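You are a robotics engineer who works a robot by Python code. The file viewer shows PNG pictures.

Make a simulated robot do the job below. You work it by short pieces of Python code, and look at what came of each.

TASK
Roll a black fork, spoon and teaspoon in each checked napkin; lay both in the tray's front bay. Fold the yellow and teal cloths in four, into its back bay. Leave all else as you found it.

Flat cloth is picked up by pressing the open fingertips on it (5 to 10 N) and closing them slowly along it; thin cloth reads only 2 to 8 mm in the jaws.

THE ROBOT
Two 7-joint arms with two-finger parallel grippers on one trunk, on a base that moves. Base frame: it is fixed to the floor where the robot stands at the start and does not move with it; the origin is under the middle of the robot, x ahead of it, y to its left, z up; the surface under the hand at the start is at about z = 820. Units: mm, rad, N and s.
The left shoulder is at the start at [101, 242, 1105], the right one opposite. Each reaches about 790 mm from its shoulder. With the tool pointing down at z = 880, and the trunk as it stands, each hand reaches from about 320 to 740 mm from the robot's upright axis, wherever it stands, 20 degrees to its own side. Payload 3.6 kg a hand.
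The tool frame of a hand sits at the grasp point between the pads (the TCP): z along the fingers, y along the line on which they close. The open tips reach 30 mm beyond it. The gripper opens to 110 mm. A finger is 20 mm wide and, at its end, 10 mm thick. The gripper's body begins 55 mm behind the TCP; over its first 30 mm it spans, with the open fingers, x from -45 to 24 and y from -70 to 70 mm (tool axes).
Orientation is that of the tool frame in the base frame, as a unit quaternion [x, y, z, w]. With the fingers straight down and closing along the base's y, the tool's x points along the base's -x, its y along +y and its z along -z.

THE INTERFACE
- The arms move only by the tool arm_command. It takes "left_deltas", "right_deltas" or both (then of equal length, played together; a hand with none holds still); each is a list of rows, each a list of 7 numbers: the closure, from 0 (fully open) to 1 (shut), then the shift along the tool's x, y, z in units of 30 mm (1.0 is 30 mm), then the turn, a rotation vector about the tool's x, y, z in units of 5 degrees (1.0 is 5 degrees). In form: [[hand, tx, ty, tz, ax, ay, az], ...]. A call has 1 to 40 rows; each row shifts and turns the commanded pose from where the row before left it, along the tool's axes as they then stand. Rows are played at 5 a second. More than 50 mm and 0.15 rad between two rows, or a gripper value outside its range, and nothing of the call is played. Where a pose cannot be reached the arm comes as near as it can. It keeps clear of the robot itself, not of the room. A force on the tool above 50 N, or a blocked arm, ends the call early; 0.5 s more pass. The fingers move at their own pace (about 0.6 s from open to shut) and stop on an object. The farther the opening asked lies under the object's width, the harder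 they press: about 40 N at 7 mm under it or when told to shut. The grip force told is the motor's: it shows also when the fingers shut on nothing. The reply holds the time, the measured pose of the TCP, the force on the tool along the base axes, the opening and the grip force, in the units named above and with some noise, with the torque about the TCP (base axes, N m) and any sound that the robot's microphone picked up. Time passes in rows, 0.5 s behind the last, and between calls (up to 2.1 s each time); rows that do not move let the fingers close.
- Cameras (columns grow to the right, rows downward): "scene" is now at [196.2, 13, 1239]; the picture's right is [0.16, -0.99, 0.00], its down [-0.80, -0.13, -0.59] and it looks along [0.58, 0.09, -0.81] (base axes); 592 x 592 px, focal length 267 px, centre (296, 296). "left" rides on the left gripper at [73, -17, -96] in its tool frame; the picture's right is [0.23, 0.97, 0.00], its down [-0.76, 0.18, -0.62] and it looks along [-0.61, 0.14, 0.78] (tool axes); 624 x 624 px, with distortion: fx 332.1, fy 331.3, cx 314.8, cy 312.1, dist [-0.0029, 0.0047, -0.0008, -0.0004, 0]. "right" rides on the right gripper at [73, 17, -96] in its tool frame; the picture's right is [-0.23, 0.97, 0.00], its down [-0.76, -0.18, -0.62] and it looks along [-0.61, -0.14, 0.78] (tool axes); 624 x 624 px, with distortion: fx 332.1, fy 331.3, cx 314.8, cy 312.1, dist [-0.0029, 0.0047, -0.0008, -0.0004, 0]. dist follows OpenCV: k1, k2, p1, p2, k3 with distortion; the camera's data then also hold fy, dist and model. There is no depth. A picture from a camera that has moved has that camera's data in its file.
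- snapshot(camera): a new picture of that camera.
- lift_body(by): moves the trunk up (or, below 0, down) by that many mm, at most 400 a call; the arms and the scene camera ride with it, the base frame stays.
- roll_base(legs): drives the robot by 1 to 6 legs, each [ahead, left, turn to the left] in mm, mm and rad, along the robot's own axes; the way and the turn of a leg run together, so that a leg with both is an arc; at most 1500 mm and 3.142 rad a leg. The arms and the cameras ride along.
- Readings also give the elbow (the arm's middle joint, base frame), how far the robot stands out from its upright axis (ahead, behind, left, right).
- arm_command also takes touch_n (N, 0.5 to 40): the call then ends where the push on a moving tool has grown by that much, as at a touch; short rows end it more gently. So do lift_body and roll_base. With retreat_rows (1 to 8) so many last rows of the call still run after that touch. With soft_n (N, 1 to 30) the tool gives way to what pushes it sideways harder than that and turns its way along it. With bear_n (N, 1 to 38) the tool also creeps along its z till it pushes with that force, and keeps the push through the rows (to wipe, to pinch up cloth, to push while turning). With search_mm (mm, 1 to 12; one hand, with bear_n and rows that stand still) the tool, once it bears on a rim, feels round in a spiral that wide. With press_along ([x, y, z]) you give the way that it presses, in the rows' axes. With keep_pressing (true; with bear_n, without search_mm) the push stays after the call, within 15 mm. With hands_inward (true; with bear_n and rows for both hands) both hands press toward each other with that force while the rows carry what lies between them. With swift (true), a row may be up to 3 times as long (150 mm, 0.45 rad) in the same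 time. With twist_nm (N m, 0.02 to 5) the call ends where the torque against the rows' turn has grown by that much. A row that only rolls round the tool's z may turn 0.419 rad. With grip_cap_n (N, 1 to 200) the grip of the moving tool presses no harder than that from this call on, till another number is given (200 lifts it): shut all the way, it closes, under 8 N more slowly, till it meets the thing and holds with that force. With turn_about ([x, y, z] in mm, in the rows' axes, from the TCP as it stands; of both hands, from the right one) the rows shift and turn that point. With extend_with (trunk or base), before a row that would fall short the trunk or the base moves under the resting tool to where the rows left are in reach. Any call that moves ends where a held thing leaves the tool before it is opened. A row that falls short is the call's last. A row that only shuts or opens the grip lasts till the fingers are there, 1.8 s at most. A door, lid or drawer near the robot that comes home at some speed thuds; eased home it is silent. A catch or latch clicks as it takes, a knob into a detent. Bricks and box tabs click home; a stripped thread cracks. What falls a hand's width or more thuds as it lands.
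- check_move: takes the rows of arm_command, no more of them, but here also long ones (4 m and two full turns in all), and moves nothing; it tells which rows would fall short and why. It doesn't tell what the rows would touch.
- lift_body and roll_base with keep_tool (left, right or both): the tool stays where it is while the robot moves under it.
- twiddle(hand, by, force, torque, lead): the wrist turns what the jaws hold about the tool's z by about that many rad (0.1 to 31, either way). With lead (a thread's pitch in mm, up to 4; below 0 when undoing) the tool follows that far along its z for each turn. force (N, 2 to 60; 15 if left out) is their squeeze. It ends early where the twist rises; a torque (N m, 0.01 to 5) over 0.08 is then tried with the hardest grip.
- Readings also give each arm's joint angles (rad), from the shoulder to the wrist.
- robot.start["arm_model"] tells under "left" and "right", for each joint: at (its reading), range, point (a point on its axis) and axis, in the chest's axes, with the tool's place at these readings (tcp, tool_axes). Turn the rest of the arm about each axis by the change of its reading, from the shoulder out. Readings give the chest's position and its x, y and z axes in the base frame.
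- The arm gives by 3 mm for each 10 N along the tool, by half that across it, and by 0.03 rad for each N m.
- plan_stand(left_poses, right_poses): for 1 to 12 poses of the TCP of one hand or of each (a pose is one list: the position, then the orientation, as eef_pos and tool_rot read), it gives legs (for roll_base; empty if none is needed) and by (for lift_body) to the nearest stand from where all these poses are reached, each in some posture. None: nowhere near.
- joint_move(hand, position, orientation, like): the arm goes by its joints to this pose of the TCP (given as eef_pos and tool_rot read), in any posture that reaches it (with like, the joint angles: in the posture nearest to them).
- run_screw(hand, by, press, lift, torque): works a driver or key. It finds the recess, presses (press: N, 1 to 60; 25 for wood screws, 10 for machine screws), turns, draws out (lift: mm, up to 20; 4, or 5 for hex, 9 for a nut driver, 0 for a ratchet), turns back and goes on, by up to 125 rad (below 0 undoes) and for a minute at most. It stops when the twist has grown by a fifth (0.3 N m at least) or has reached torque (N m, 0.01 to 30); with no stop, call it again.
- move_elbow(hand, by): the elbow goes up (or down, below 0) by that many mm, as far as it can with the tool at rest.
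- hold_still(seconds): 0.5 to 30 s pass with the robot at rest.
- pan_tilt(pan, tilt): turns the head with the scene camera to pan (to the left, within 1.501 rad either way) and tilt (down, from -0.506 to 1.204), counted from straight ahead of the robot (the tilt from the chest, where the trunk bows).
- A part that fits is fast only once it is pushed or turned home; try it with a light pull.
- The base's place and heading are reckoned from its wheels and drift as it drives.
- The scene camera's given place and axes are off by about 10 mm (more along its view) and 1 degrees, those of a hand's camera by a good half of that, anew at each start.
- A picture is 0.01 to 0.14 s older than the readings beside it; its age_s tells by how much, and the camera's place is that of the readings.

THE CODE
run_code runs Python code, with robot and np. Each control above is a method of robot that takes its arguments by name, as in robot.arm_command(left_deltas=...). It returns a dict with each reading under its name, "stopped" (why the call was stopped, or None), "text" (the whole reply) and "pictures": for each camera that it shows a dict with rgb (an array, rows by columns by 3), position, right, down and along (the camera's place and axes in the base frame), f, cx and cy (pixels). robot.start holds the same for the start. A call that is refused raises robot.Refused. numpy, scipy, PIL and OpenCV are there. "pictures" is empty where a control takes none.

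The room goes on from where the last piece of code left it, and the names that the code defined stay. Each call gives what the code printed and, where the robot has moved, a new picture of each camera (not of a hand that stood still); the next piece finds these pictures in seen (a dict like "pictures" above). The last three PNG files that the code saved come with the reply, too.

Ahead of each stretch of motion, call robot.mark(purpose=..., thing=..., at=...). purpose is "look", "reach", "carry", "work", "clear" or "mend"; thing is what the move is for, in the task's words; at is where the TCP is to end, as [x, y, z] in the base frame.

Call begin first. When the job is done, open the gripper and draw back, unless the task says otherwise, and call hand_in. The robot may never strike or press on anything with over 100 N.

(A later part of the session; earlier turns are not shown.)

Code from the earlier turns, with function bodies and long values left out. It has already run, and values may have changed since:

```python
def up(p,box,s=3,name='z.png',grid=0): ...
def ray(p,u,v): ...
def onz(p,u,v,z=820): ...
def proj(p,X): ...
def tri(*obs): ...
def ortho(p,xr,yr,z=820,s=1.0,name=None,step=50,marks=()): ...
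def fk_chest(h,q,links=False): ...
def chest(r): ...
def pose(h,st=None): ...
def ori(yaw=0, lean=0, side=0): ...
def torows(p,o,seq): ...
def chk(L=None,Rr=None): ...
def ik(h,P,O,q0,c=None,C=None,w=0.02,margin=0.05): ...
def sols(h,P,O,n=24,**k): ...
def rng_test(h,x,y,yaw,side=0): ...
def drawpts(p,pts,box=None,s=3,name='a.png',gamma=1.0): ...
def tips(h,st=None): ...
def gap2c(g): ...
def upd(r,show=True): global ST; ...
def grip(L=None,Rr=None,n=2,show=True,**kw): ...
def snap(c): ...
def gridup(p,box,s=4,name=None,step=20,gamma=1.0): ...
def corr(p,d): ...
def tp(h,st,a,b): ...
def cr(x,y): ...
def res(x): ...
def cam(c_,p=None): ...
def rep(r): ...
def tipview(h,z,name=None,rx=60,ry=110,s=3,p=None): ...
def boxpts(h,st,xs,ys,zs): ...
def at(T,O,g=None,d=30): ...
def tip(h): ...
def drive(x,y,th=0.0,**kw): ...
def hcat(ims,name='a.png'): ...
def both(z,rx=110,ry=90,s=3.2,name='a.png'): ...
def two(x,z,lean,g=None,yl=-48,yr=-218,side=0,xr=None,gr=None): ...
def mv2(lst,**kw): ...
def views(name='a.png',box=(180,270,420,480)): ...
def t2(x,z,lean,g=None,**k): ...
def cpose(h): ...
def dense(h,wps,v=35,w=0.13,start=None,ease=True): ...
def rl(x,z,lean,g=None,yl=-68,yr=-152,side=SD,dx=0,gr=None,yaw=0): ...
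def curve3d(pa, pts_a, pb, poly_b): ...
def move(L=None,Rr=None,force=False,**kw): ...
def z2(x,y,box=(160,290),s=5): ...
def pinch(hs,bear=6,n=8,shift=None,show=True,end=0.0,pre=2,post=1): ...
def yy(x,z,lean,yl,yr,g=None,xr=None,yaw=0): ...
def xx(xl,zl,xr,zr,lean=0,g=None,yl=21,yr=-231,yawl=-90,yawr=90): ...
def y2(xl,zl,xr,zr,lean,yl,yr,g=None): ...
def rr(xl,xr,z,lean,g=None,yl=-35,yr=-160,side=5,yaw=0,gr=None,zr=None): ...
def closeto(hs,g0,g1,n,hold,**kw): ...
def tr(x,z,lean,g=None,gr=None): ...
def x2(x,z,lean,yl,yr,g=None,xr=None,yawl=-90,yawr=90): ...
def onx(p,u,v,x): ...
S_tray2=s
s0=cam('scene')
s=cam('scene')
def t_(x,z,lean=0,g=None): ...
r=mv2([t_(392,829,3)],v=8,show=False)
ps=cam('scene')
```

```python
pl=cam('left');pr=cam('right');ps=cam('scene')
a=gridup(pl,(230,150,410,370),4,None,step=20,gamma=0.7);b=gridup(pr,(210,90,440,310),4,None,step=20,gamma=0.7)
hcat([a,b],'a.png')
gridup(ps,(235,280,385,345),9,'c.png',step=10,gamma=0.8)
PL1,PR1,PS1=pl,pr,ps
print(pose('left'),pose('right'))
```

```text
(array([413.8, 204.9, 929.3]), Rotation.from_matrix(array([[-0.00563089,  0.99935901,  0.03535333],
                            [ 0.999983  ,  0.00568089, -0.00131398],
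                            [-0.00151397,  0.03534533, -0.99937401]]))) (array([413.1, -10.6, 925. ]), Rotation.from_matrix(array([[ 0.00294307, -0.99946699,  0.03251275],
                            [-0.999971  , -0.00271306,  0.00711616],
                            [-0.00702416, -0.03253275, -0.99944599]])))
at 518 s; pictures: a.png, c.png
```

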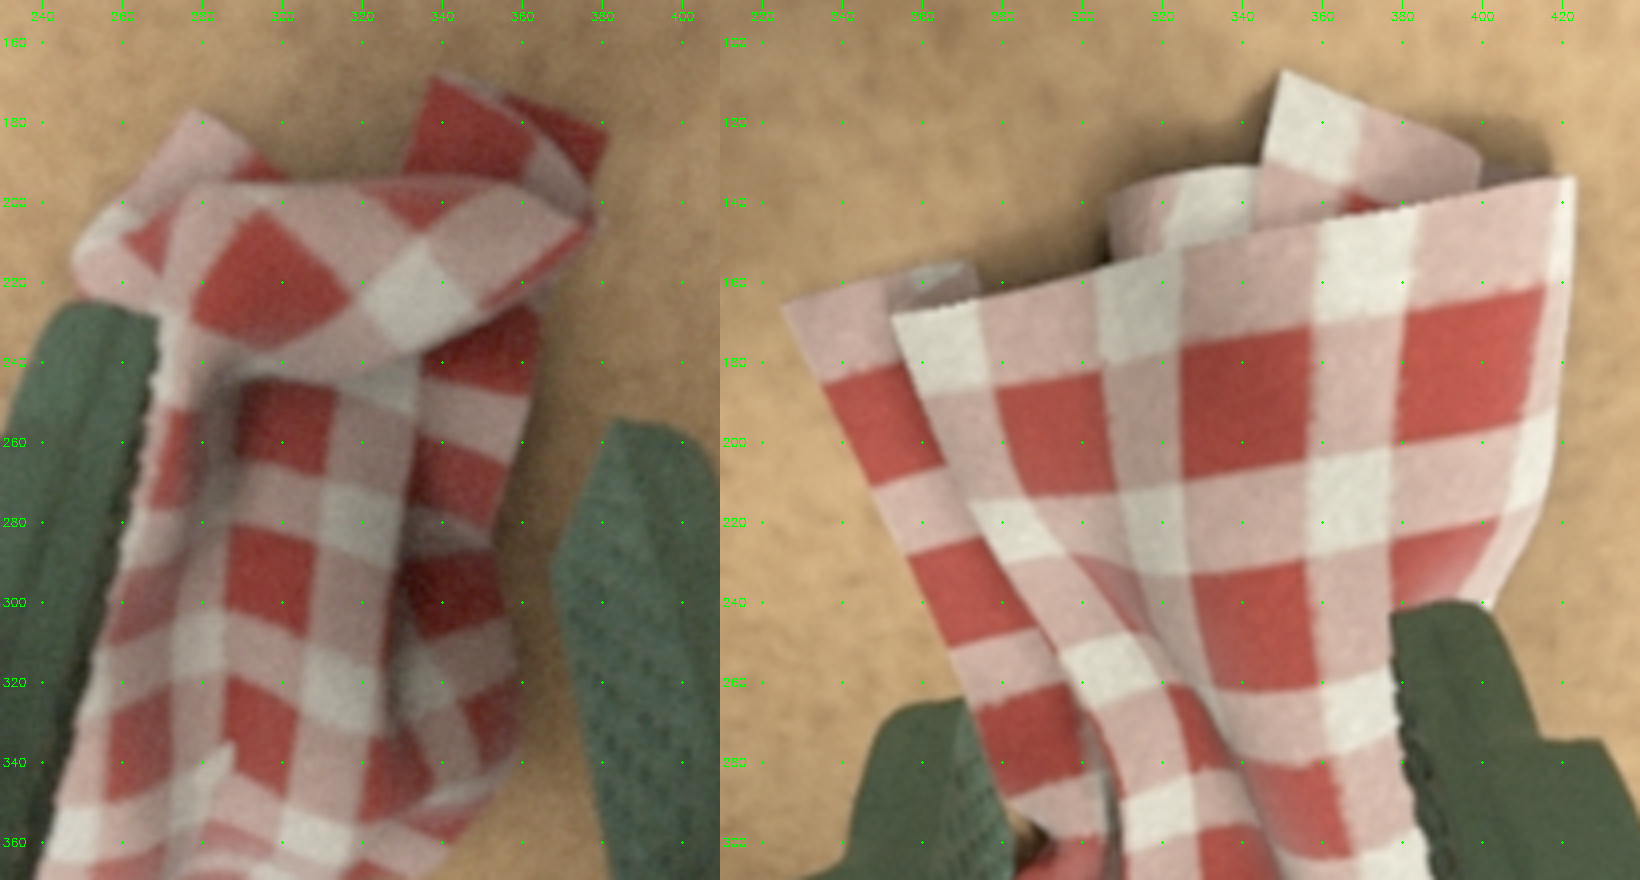

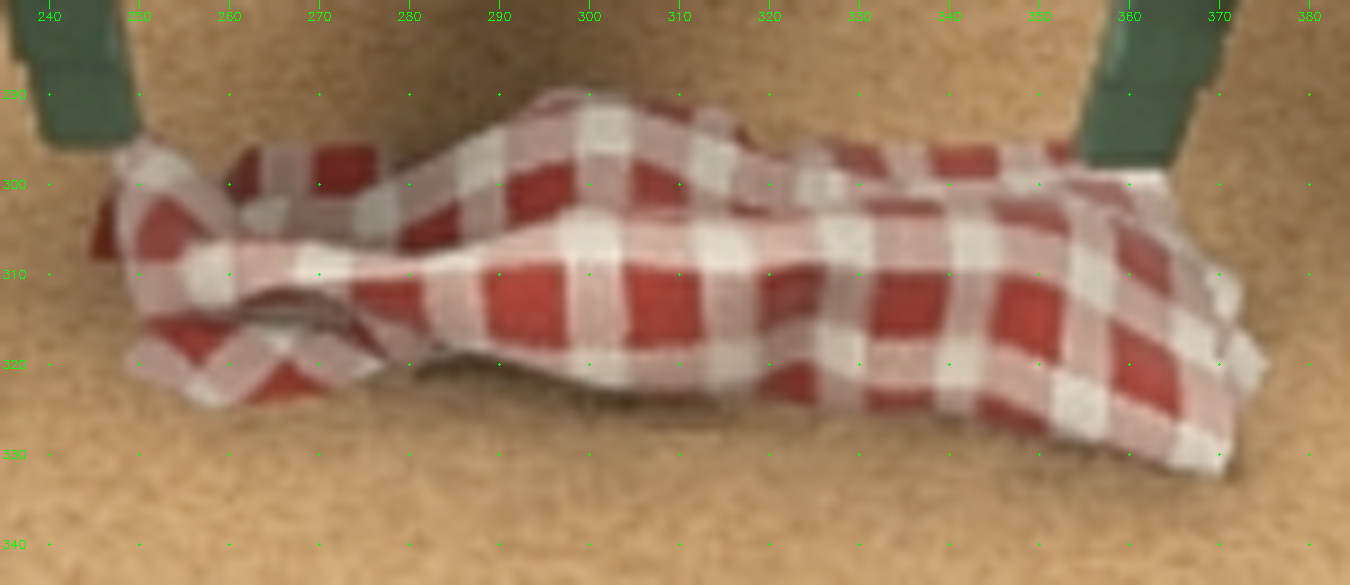

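```python
for uv in [(381,183),(357,173),(338,170),(330,192),(378,202),(365,228),(278,177)]: print('L',uv,onz(pl,*uv,821).round(1),onz(pl,*uv,835).round(1))
print(tri((pl,338,170),(ps,245,308)),tri((pl,378,202),(ps,248,295.5)),tri((pl,278,177),(ps,248.5,319)),tri((pl,334,224),(ps,252,298)))
for uv in [(225,165),(272,156),(252,168),(307,140),(350,107),(423,134)]: print('R',uv,onz(pr,*uv,821).round(1),onz(pr,*uv,835).round(1))
print(tri((pr,252,168),(ps,364,298.5)),tri((pr,423,134),(ps,371,332)),tri((pr,350,107),(ps,375.5,320)),tri((pr,307,140),(ps,372,310)))
# teaspoon
a=gridup(S_tray2,(400,305,450,360),12,None,step=10,gamma=0.6);b=gridup(ps,(115,320,215,375),10,None,step=10,gamma=0.6)
hcat([a,b],'a.png')
```

```text
L (381, 183) [450.  220.6 821. ] [446.  224.3 835. ]
L (357, 173) [434.8 222.8 821. ] [431.9 226.3 835. ]
L (338, 170) [424.  221.9 821. ] [421.8 225.5 835. ]
L (330, 192) [422.8 209.1 821. ] [420.7 213.6 835. ]
L (378, 202) [452.2 209.7 821. ] [448.  214.2 835. ]
L (365, 228) [450.  192.2 821. ] [446. 198. 835.]
L (278, 177) [391.9 210.7 821. ] [392.1 215.1 835. ]
(array([424.5, 221.2, 821.4]), [1.0, 1.0]) (array([447.4, 214.8, 837.2]), [0.1, 0.1]) (array([392.7, 209.9, 822.7]), [1.5, 1.5]) (array([425.3, 202.5, 851.6]), [1.0, 1.0])
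R (225, 165) [466.6 -45.7 821. ] [461.6 -48.6 835. ]
R (272, 156) [439.  -44.6 821. ] [435.9 -47.6 835. ]
R (252, 168) [452.1 -40.9 821. ] [448.1 -44.2 835. ]
R (307, 140) [418.1 -48.3 821. ] [416.6 -51.  835. ]
R (350, 107) [393.3 -58.3 821. ] [393.5 -60.4 835. ]
R (423, 134) [358. -38. 821.] [360.7 -41.5 835. ]
(array([452.3, -40.6, 822.1]), [0.7, 0.7]) (array([359.1, -38. , 824.2]), [1.0, 1.0]) (array([394.2, -56.2, 817.7]), [1.9, 1.9]) (array([417.2, -49.7, 824.9]), [0.7, 0.7])
at 518 s; pictures: a.png
```

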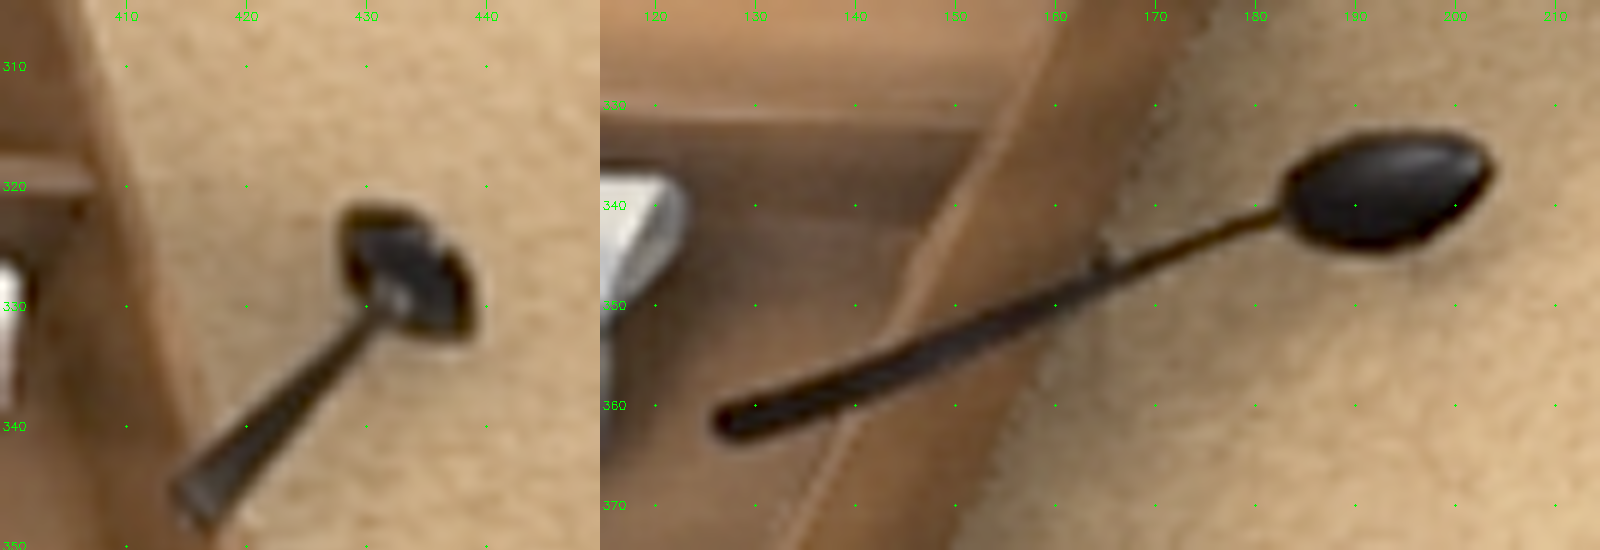

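```python
robot.mark(purpose='mend',thing='red checked napkin',at=[441,93,853])
mv2([x2(434,868,0,216,-28,40,xr=444),x2(436,842,0,217,-29,40,xr=447),x2(436,823.5,0,217,-29,40,xr=447)],v=16,hold=1,show=True,grip_cap_n=25)
both(821,rx=70,ry=70,s=4.5,name='a.png')
pinch(['left','right'],6,8,[0,0,0],pre=2,post=3)
both(821,rx=70,ry=70,s=4.5,name='b.png')
```

```text
t=519.6 stopped=None
 l [436.1, 217.0, 853.9] F[0.1, 0.4, 0.3] gap 40.9 grip 0.1
 r [446.5, -29.8, 853.2] F[0.0, -0.6, 0.1] gap 40.6 grip 0.0
t=523.5 stopped=None
 l [436.2, 216.6, 848.9] F[-0.1, 1.0, 6.8] gap 10.7 grip 22.7
 r [445.5, -28.8, 849.5] F[-1.0, -1.1, 5.0] gap 2.0 grip 24.1
at 524 s; pictures: scene, right, left, a.png, b.png
```

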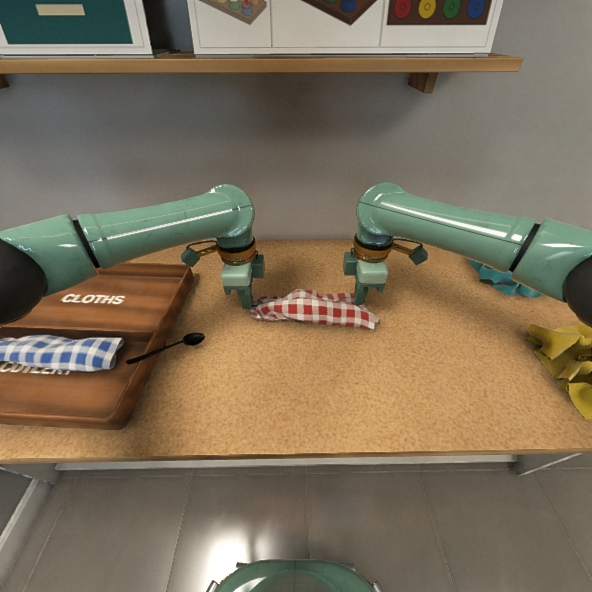

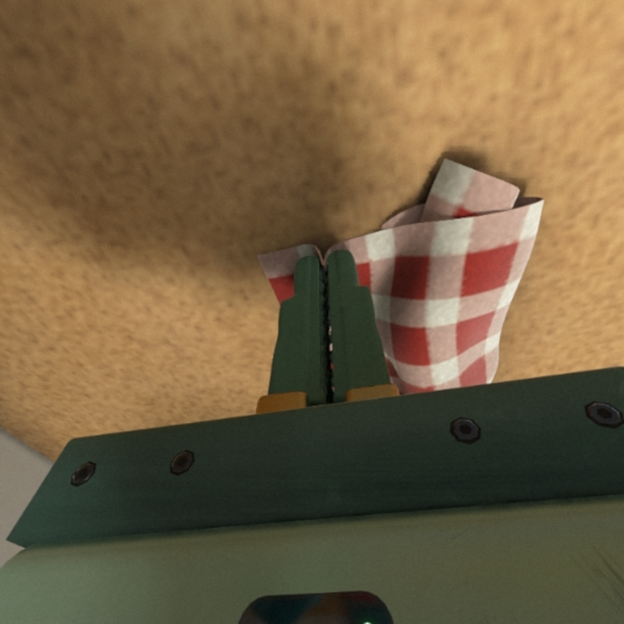

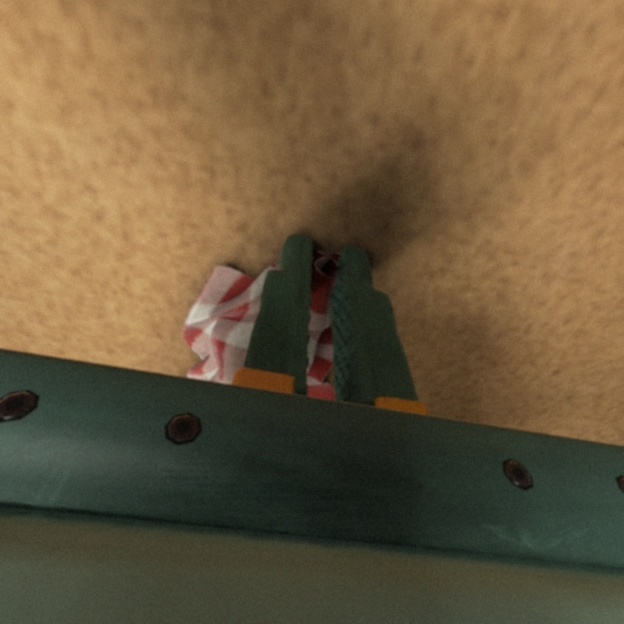

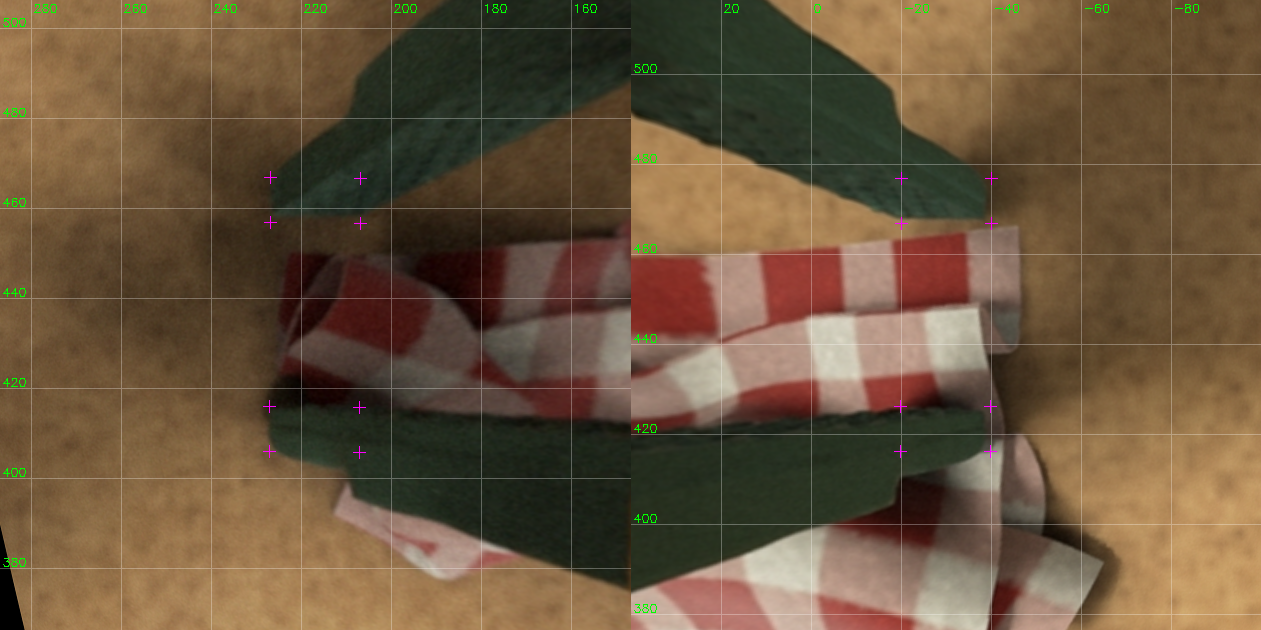

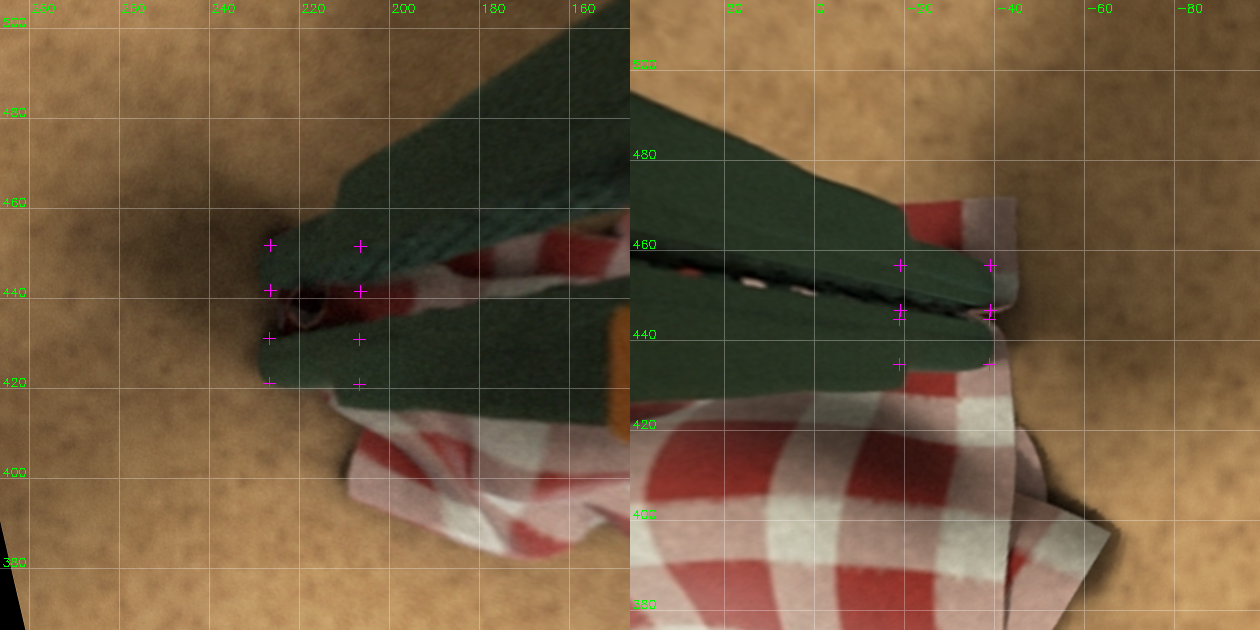

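```python
r=mv2([x2(430,840,0,218,-30,xr=438),x2(405,872,0,220,-32,xr=410),x2(365,895,0,222,-33,xr=365)],v=13,hold=1)
ps=cam('scene');up(ps,(190,240,440,390),5,'c.png')
both(826,rx=110,ry=130,s=2.8,name='b.png')
```

```text
t=526.1 stopped=None
 l [365.2, 222.0, 924.4] F[0.0, 0.4, 0.2] gap 10.1 grip 22.2
 r [365.8, -34.0, 923.2] F[0.1, -0.5, -0.5] gap 2.0 grip 23.8
at 526 s; pictures: scene, right, left, c.png, b.png
```

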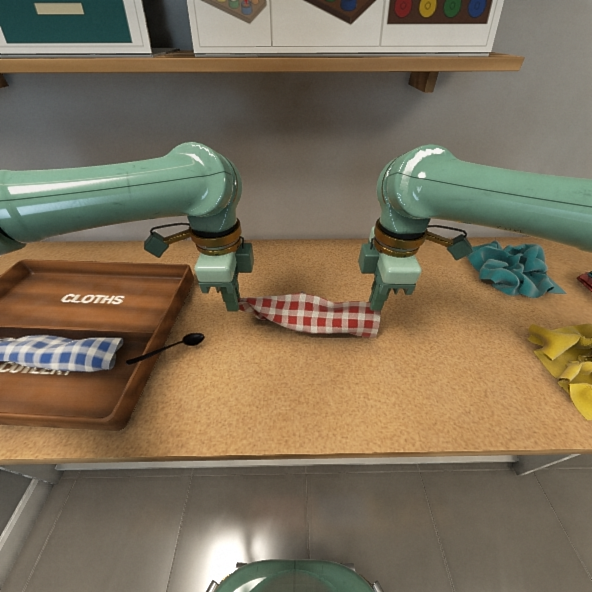

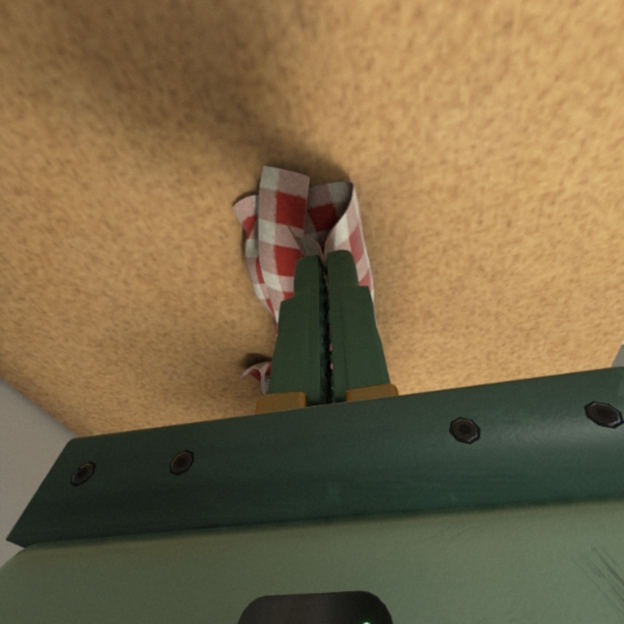

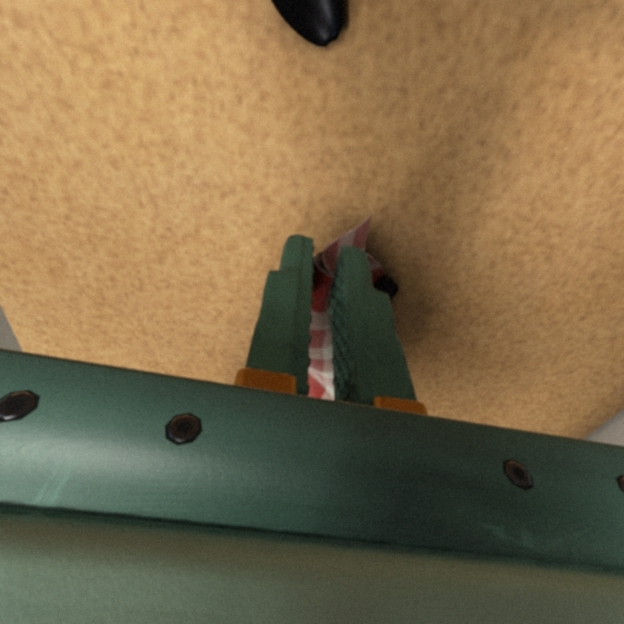

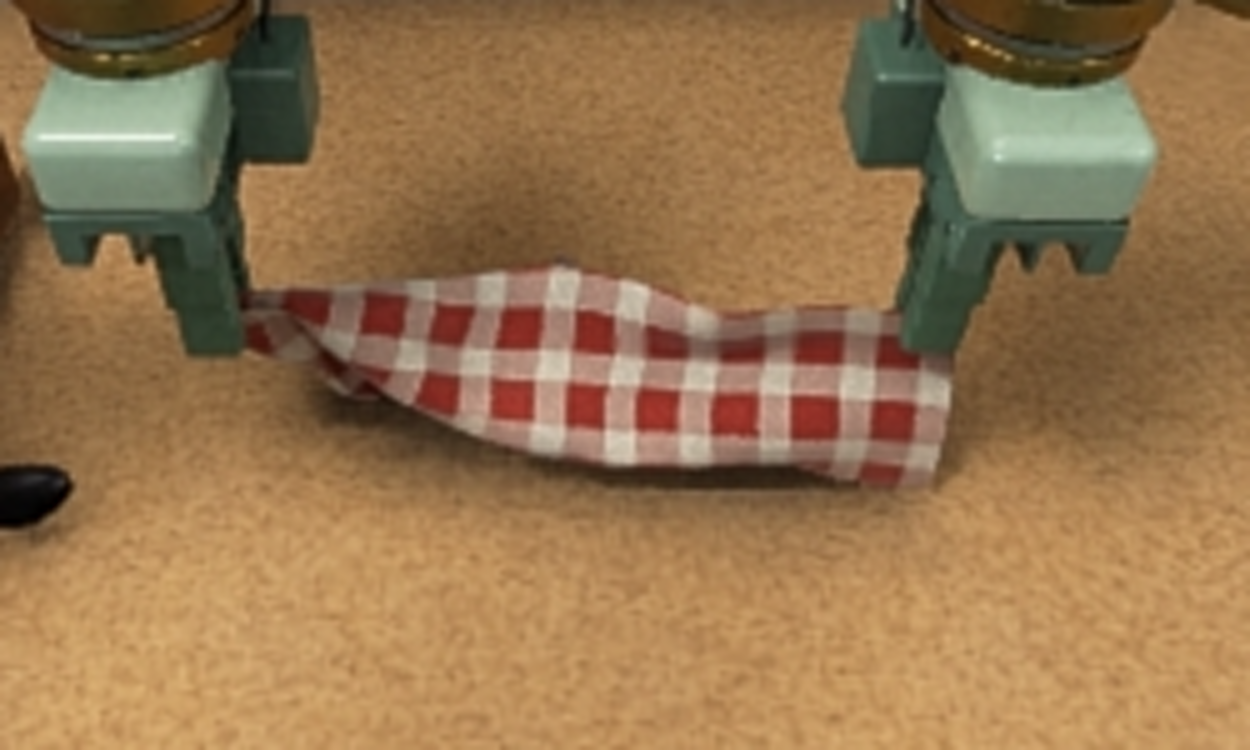

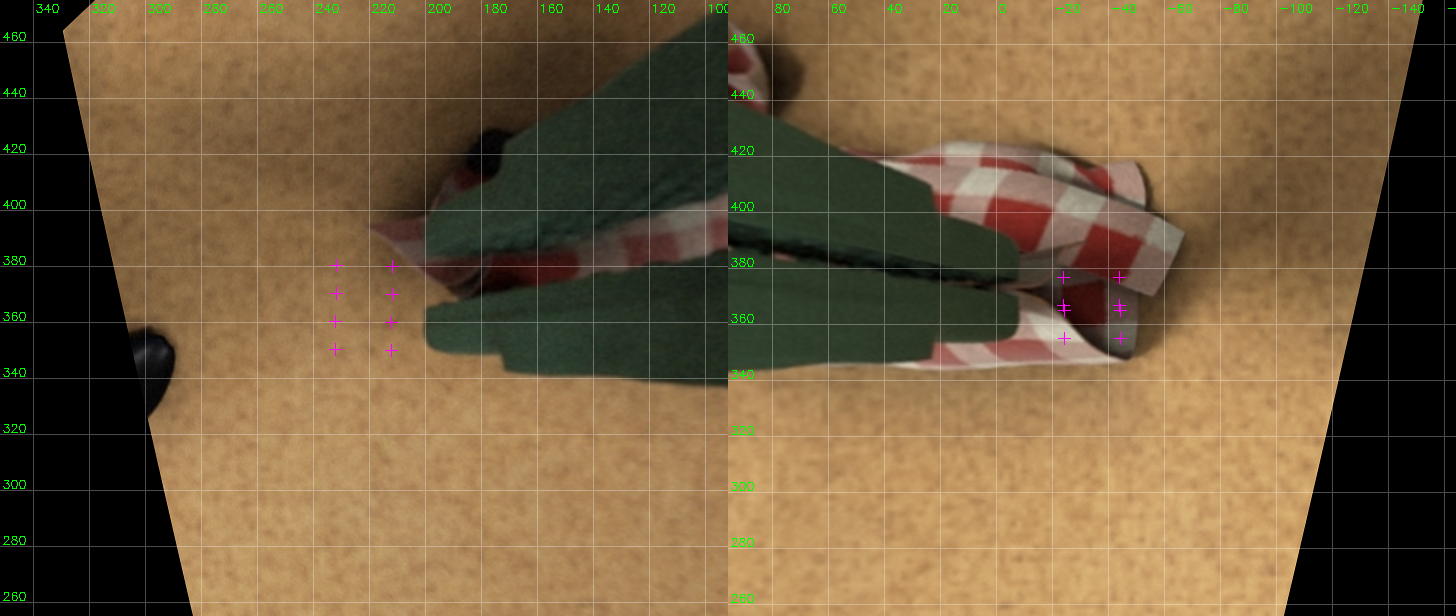

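```python
r=mv2([x2(318,888,0,224,-35),x2(275,862,0,225,-36),x2(245,838,0,226,-37)],v=14,hold=1)
ps=cam('scene');up(ps,(190,260,440,430),5,'c.png')
a=ortho(ps,(180,500),(-100,300),824,2.8,'a.png',step=20)
```

```text
t=528.5 stopped=None
 l [245.3, 225.5, 868.2] F[0.5, 0.1, 0.3] gap 10.1 grip 23.0
 r [245.0, -36.6, 867.8] F[0.4, -0.4, -0.4] gap 2.0 grip 23.7
at 529 s; pictures: scene, right, left, c.png, a.png
```

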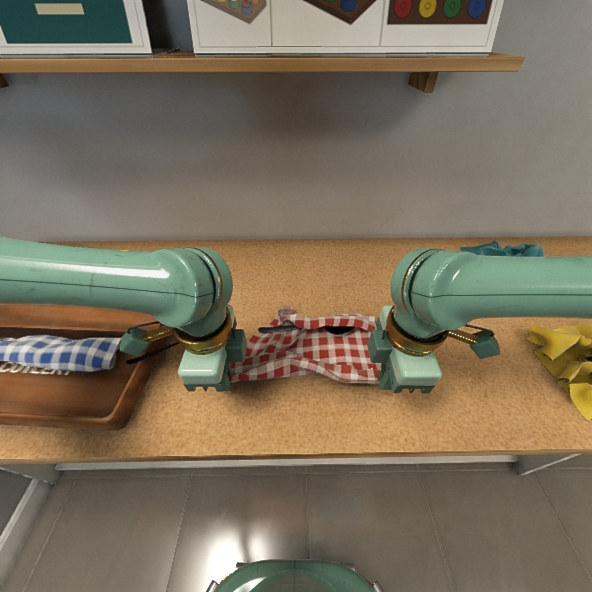

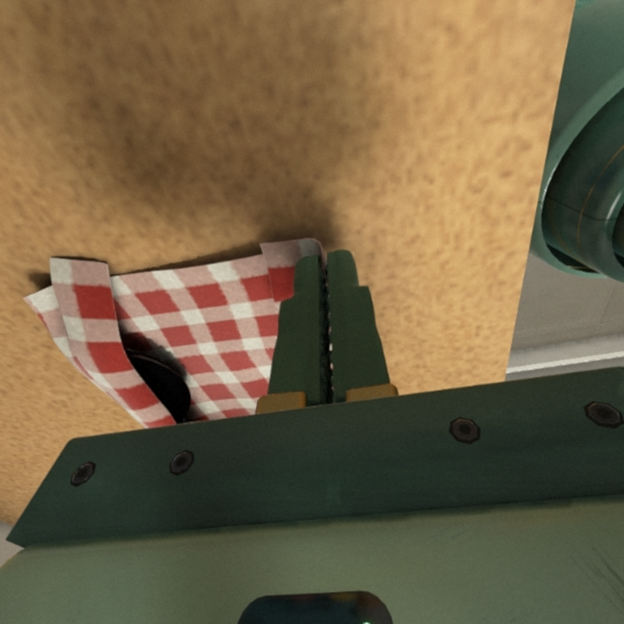

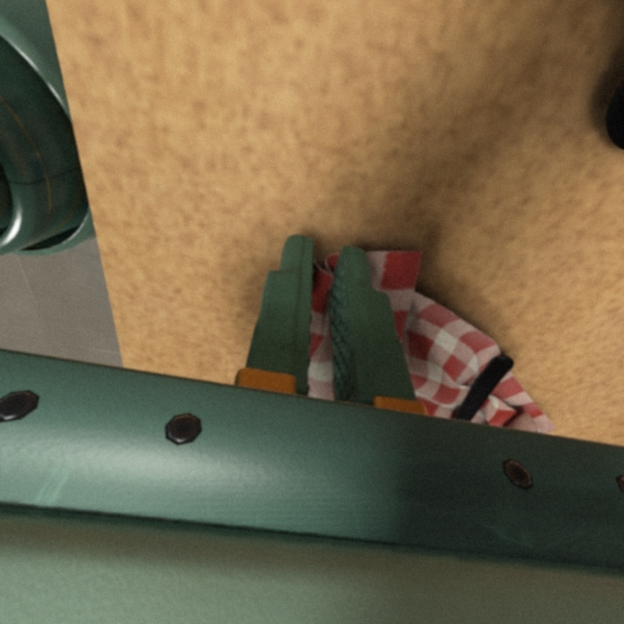

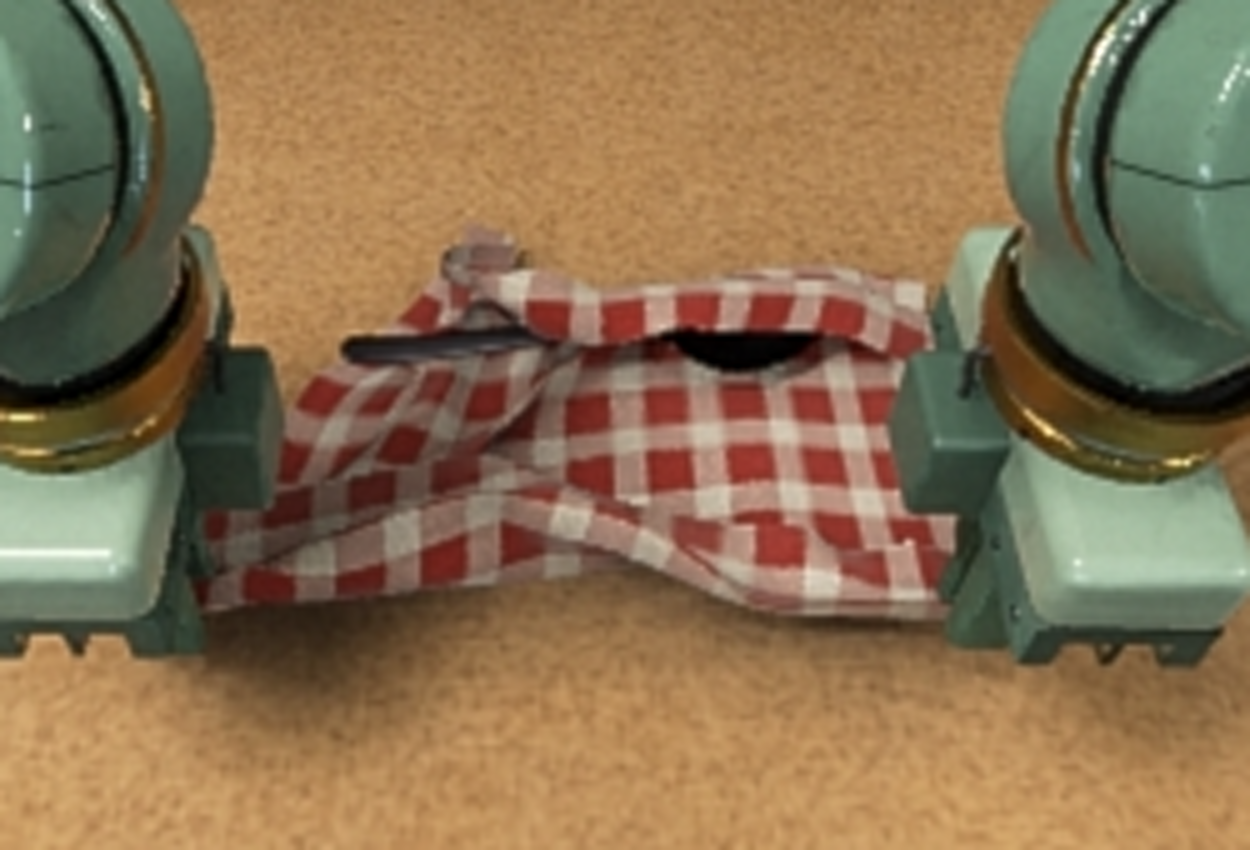

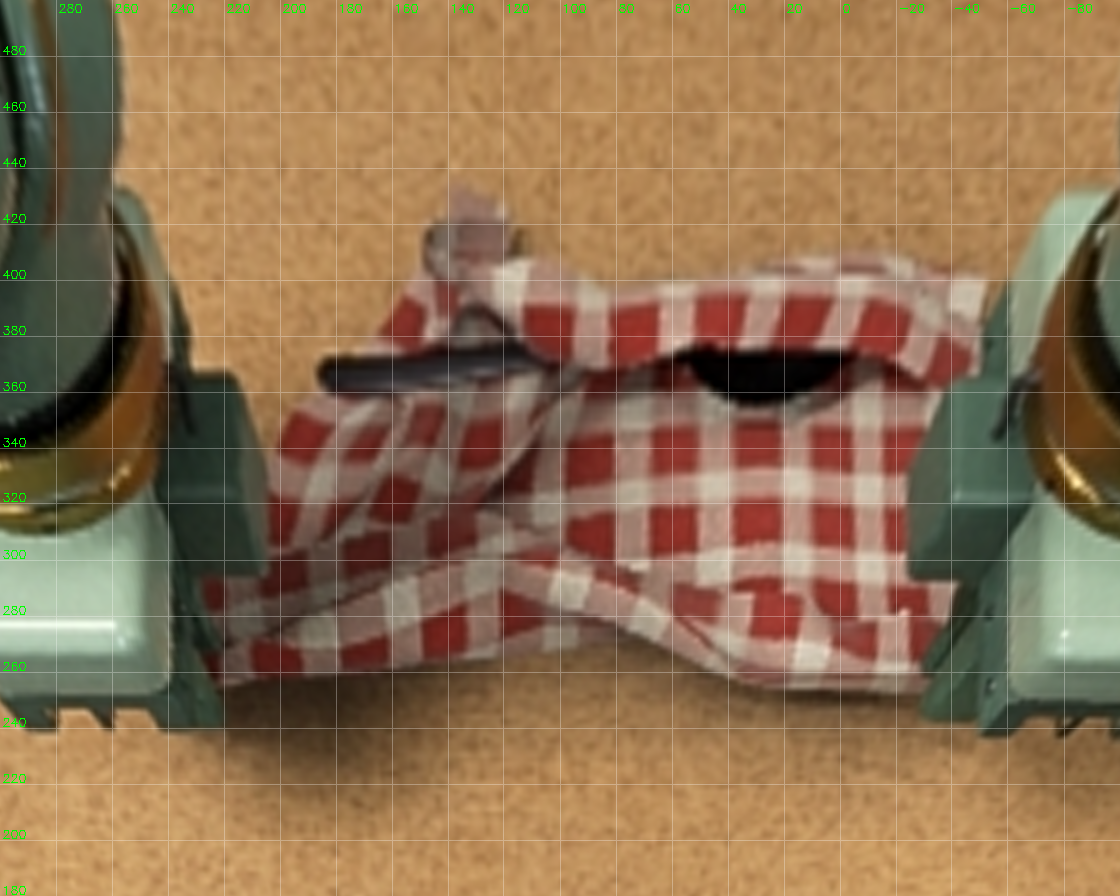

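```python
r=mv2([x2(238,834,0,238,-42),x2(234,826,0,244,-44)],v=8,hold=1)
robot.mark(purpose='clear',thing='red checked napkin',at=[330,100,930])
closeto(['left','right'],0,26,3,1)
mv2([x2(234,850,0,246,-45,34),x2(275,890,0,225,-35,50),x2(345,905,0,205,-25,60)],v=22,hold=1)
ps=cam('scene');up(ps,(190,260,440,430),5,'c.png')
a=ortho(ps,(180,500),(-100,300),824,2.8,'a.png',step=20)
pl=cam('left');pr=cam('right')
```

```text
t=529.7 stopped=None
 l [233.8, 243.0, 855.8] F[0.6, -4.0, 0.3] gap 10.1 grip 22.5
 r [234.4, -42.8, 855.9] F[0.4, 3.4, 0.2] gap 2.0 grip 24.1
t=532.3 stopped=None
 l [233.6, 242.1, 856.0] F[0.1, 0.2, 0.4] gap 25.5 grip 0.1
 r [234.7, -42.7, 856.1] F[0.0, -0.7, -0.4] gap 26.1 grip 0.0
t=534.6 stopped=None
 l [344.7, 207.0, 934.6] F[-0.1, 0.2, 0.2] gap 59.4 grip 0.0
 r [344.2, -24.9, 934.9] F[0.0, -0.4, -0.4] gap 61.2 grip 0.2
at 535 s; pictures: scene, right, left, c.png, a.png
```

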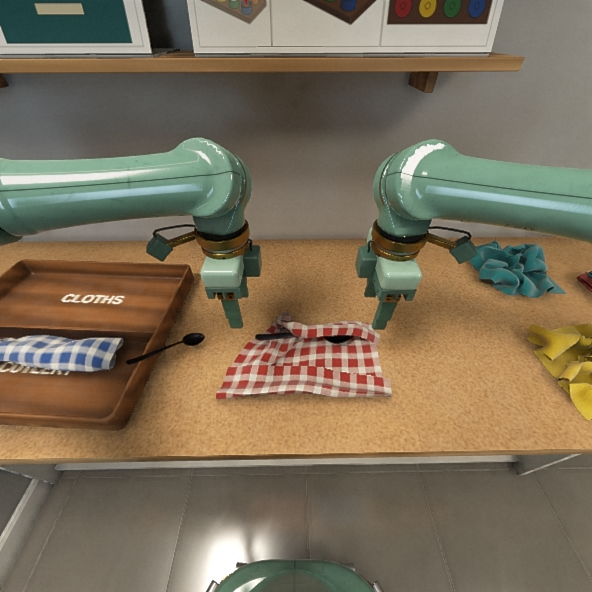

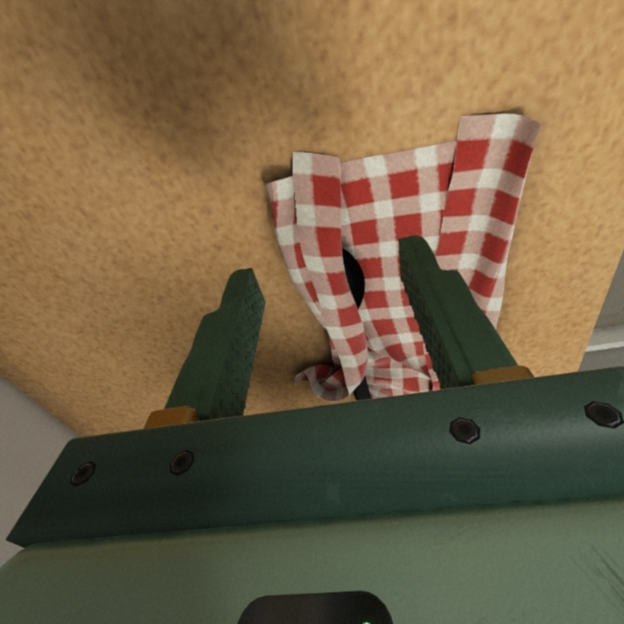

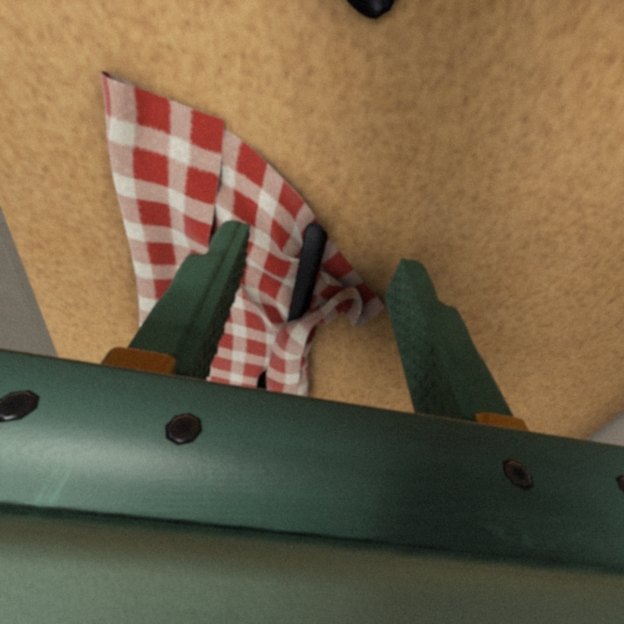

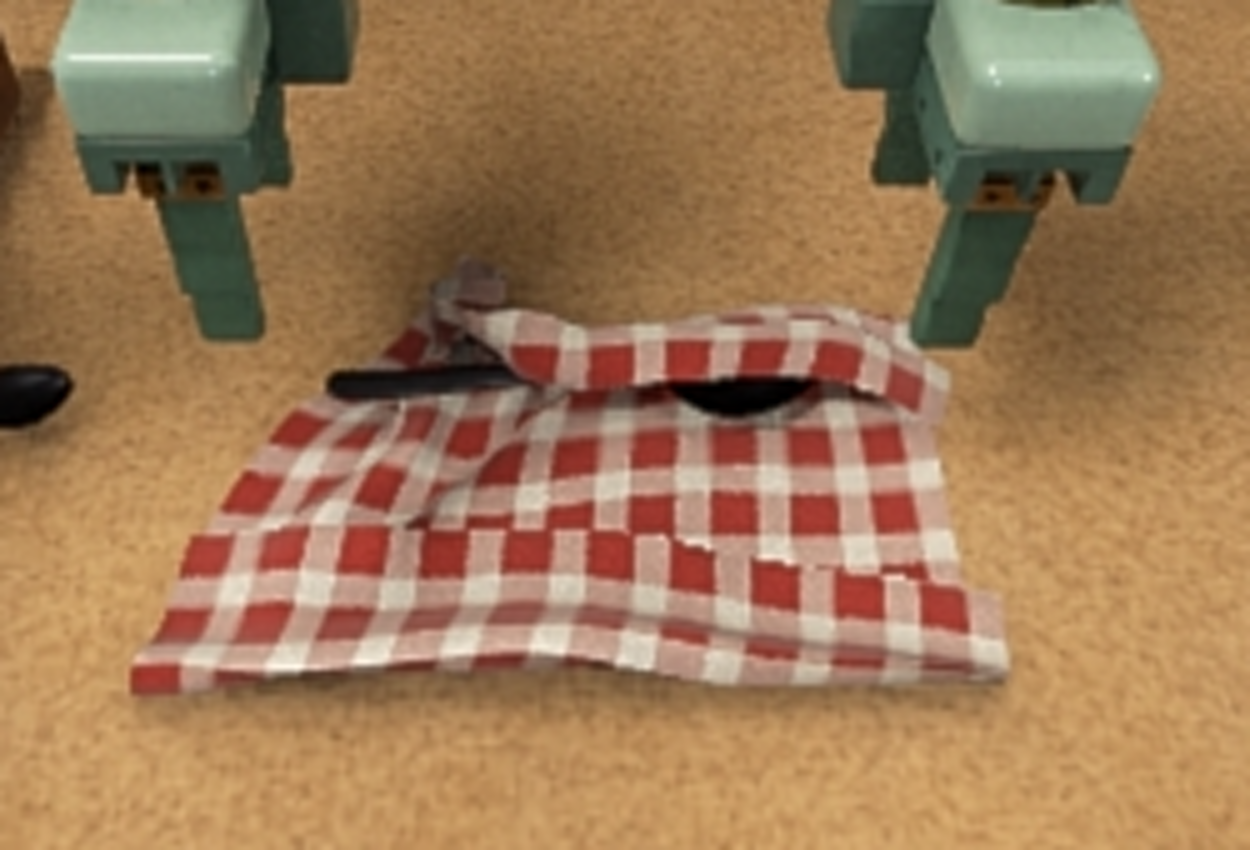

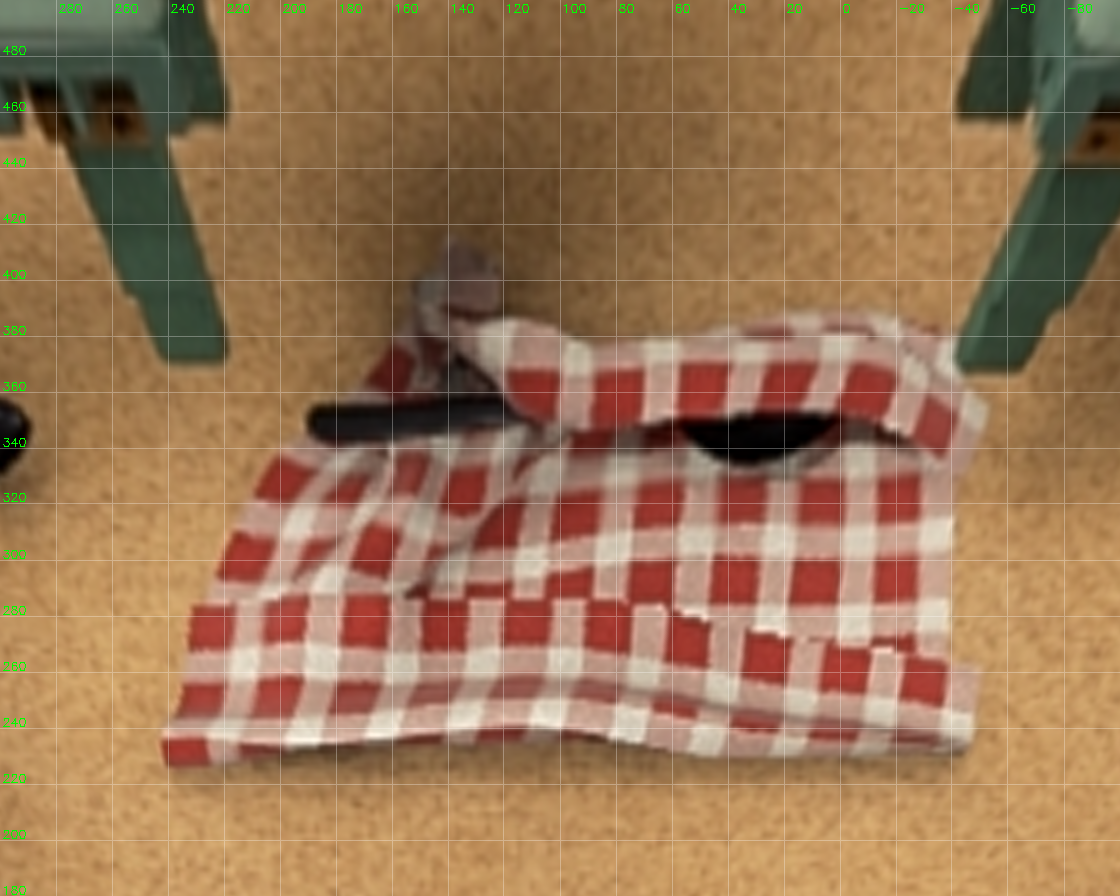

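```python
a=gridup(pl,(250,210,410,400),5,None,step=20,gamma=0.6);b=gridup(pr,(250,140,410,410),3.52,None,step=20,gamma=0.6)
hcat([a,b],'a.png')
gridup(ps,(250,305,390,355),10,'c.png',step=10,gamma=0.7)
PL1,PR1,PS1=pl,pr,ps
```

```text
at 535 s; pictures: a.png, c.png
```

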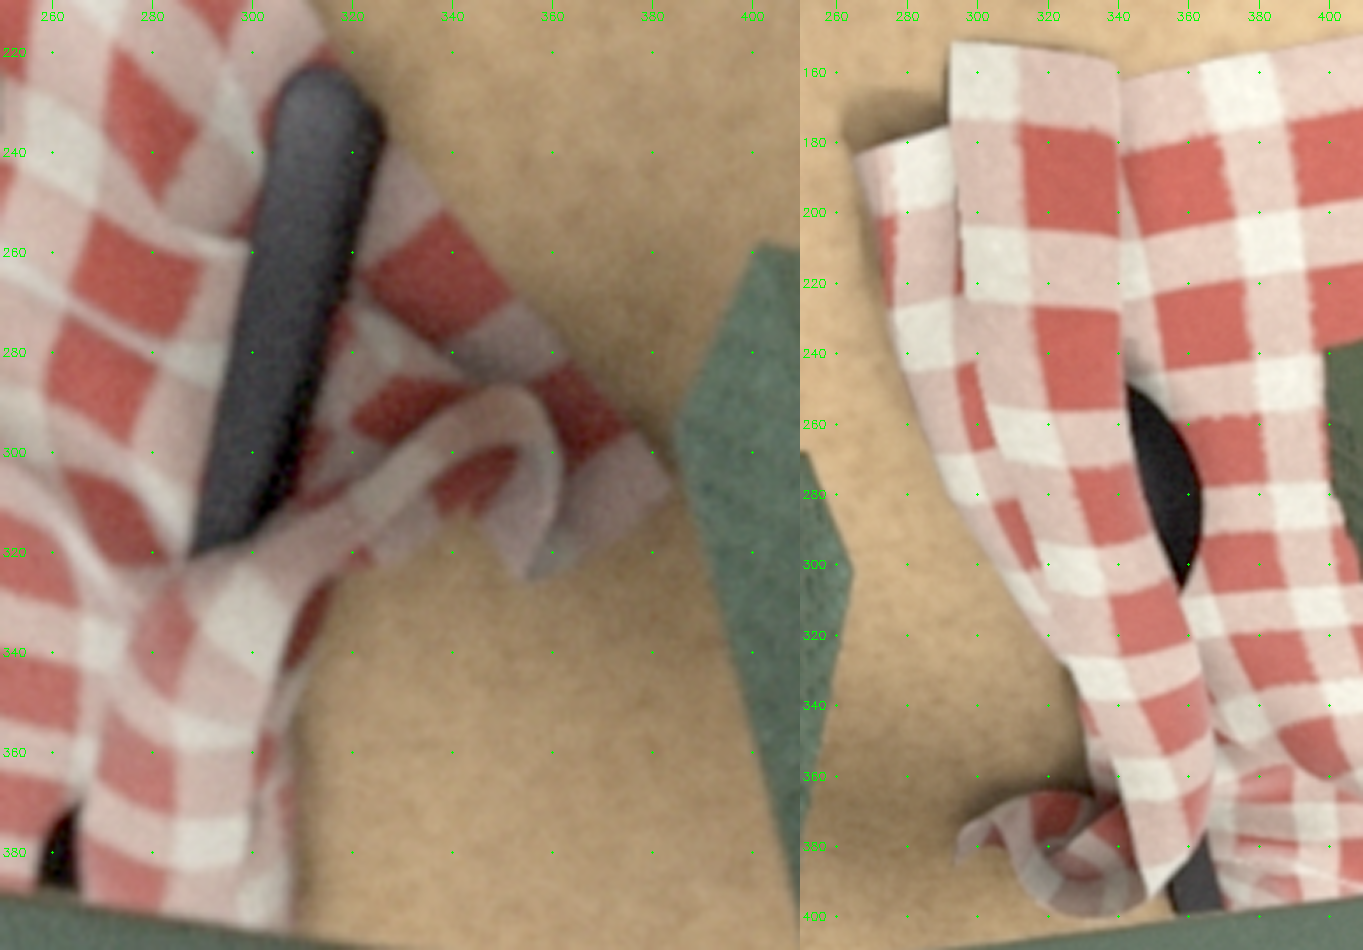

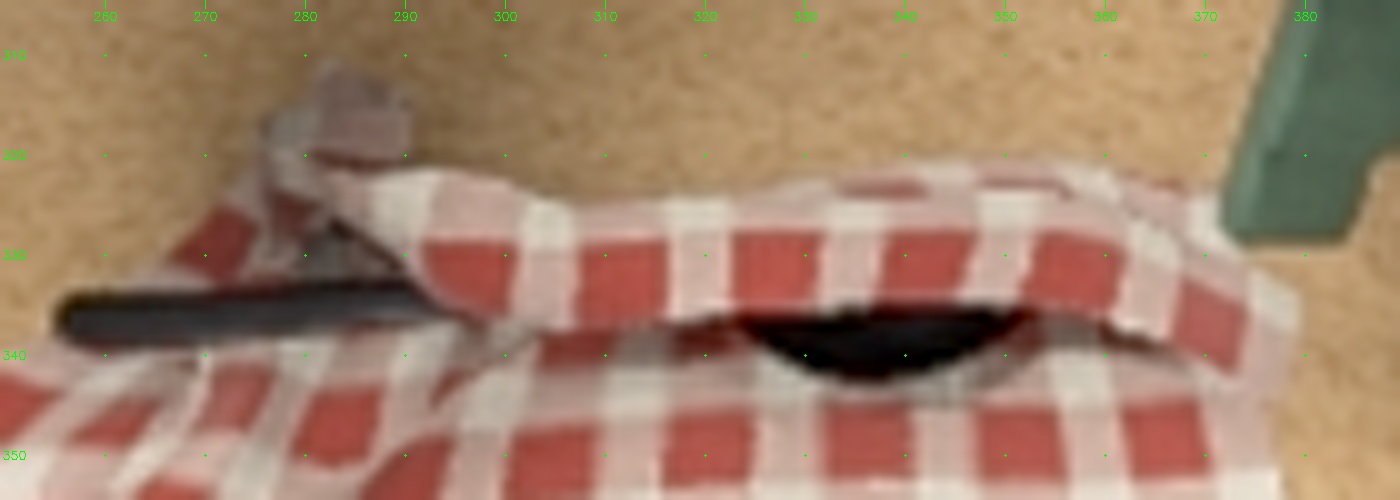

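```python
print('L corner',tri((pl,384,306),(ps,282.5,310.5)),tri((pl,384,306),(pr,295,384)),onz(pl,384,306,820))
print('L 2',tri((pl,355,325),(ps,290.5,315)),'loop',tri((pl,352,288),(ps,276,318)))
print('handle end',tri((pl,315,224),(ps,255,336)))
print('R corner',tri((pr,293,152),(ps,379.5,334)),tri((pr,340,158),(ps,377,343.5)),tri((pr,265,183),(ps,371,322.5)))
print('top',tri((pr,313,264),(ps,349.5,325)),tri((pr,343,249),(ps,352,335.5)))
```

```text
L corner (array([409.9, 139.6, 828.4]), [1.9, 1.9]) (array([408.9, 138.5, 824.1]), [0.9, 0.9]) [411.49977382 135.44721215 820.        ]
L 2 (array([392.4, 122.4, 834.8]), [1.7, 1.7]) loop (array([381.9, 152.4, 835.5]), [3.7, 3.7])
handle end (array([345.8, 190.2, 828.4]), [1.2, 1.2])
R corner (array([358.5, -56.5, 817.5]), [1.5, 1.5]) (array([333.1, -46.8, 820.3]), [2.9, 2.9]) (array([380.1, -43.6, 824.5]), [3.3, 3.3])
top (array([360.8,   6.1, 842.1]), [2.2, 2.2]) (array([340.5,   3. , 836. ]), [2.4, 2.4])
at 535 s; pictures: none, as the robot has not moved
```

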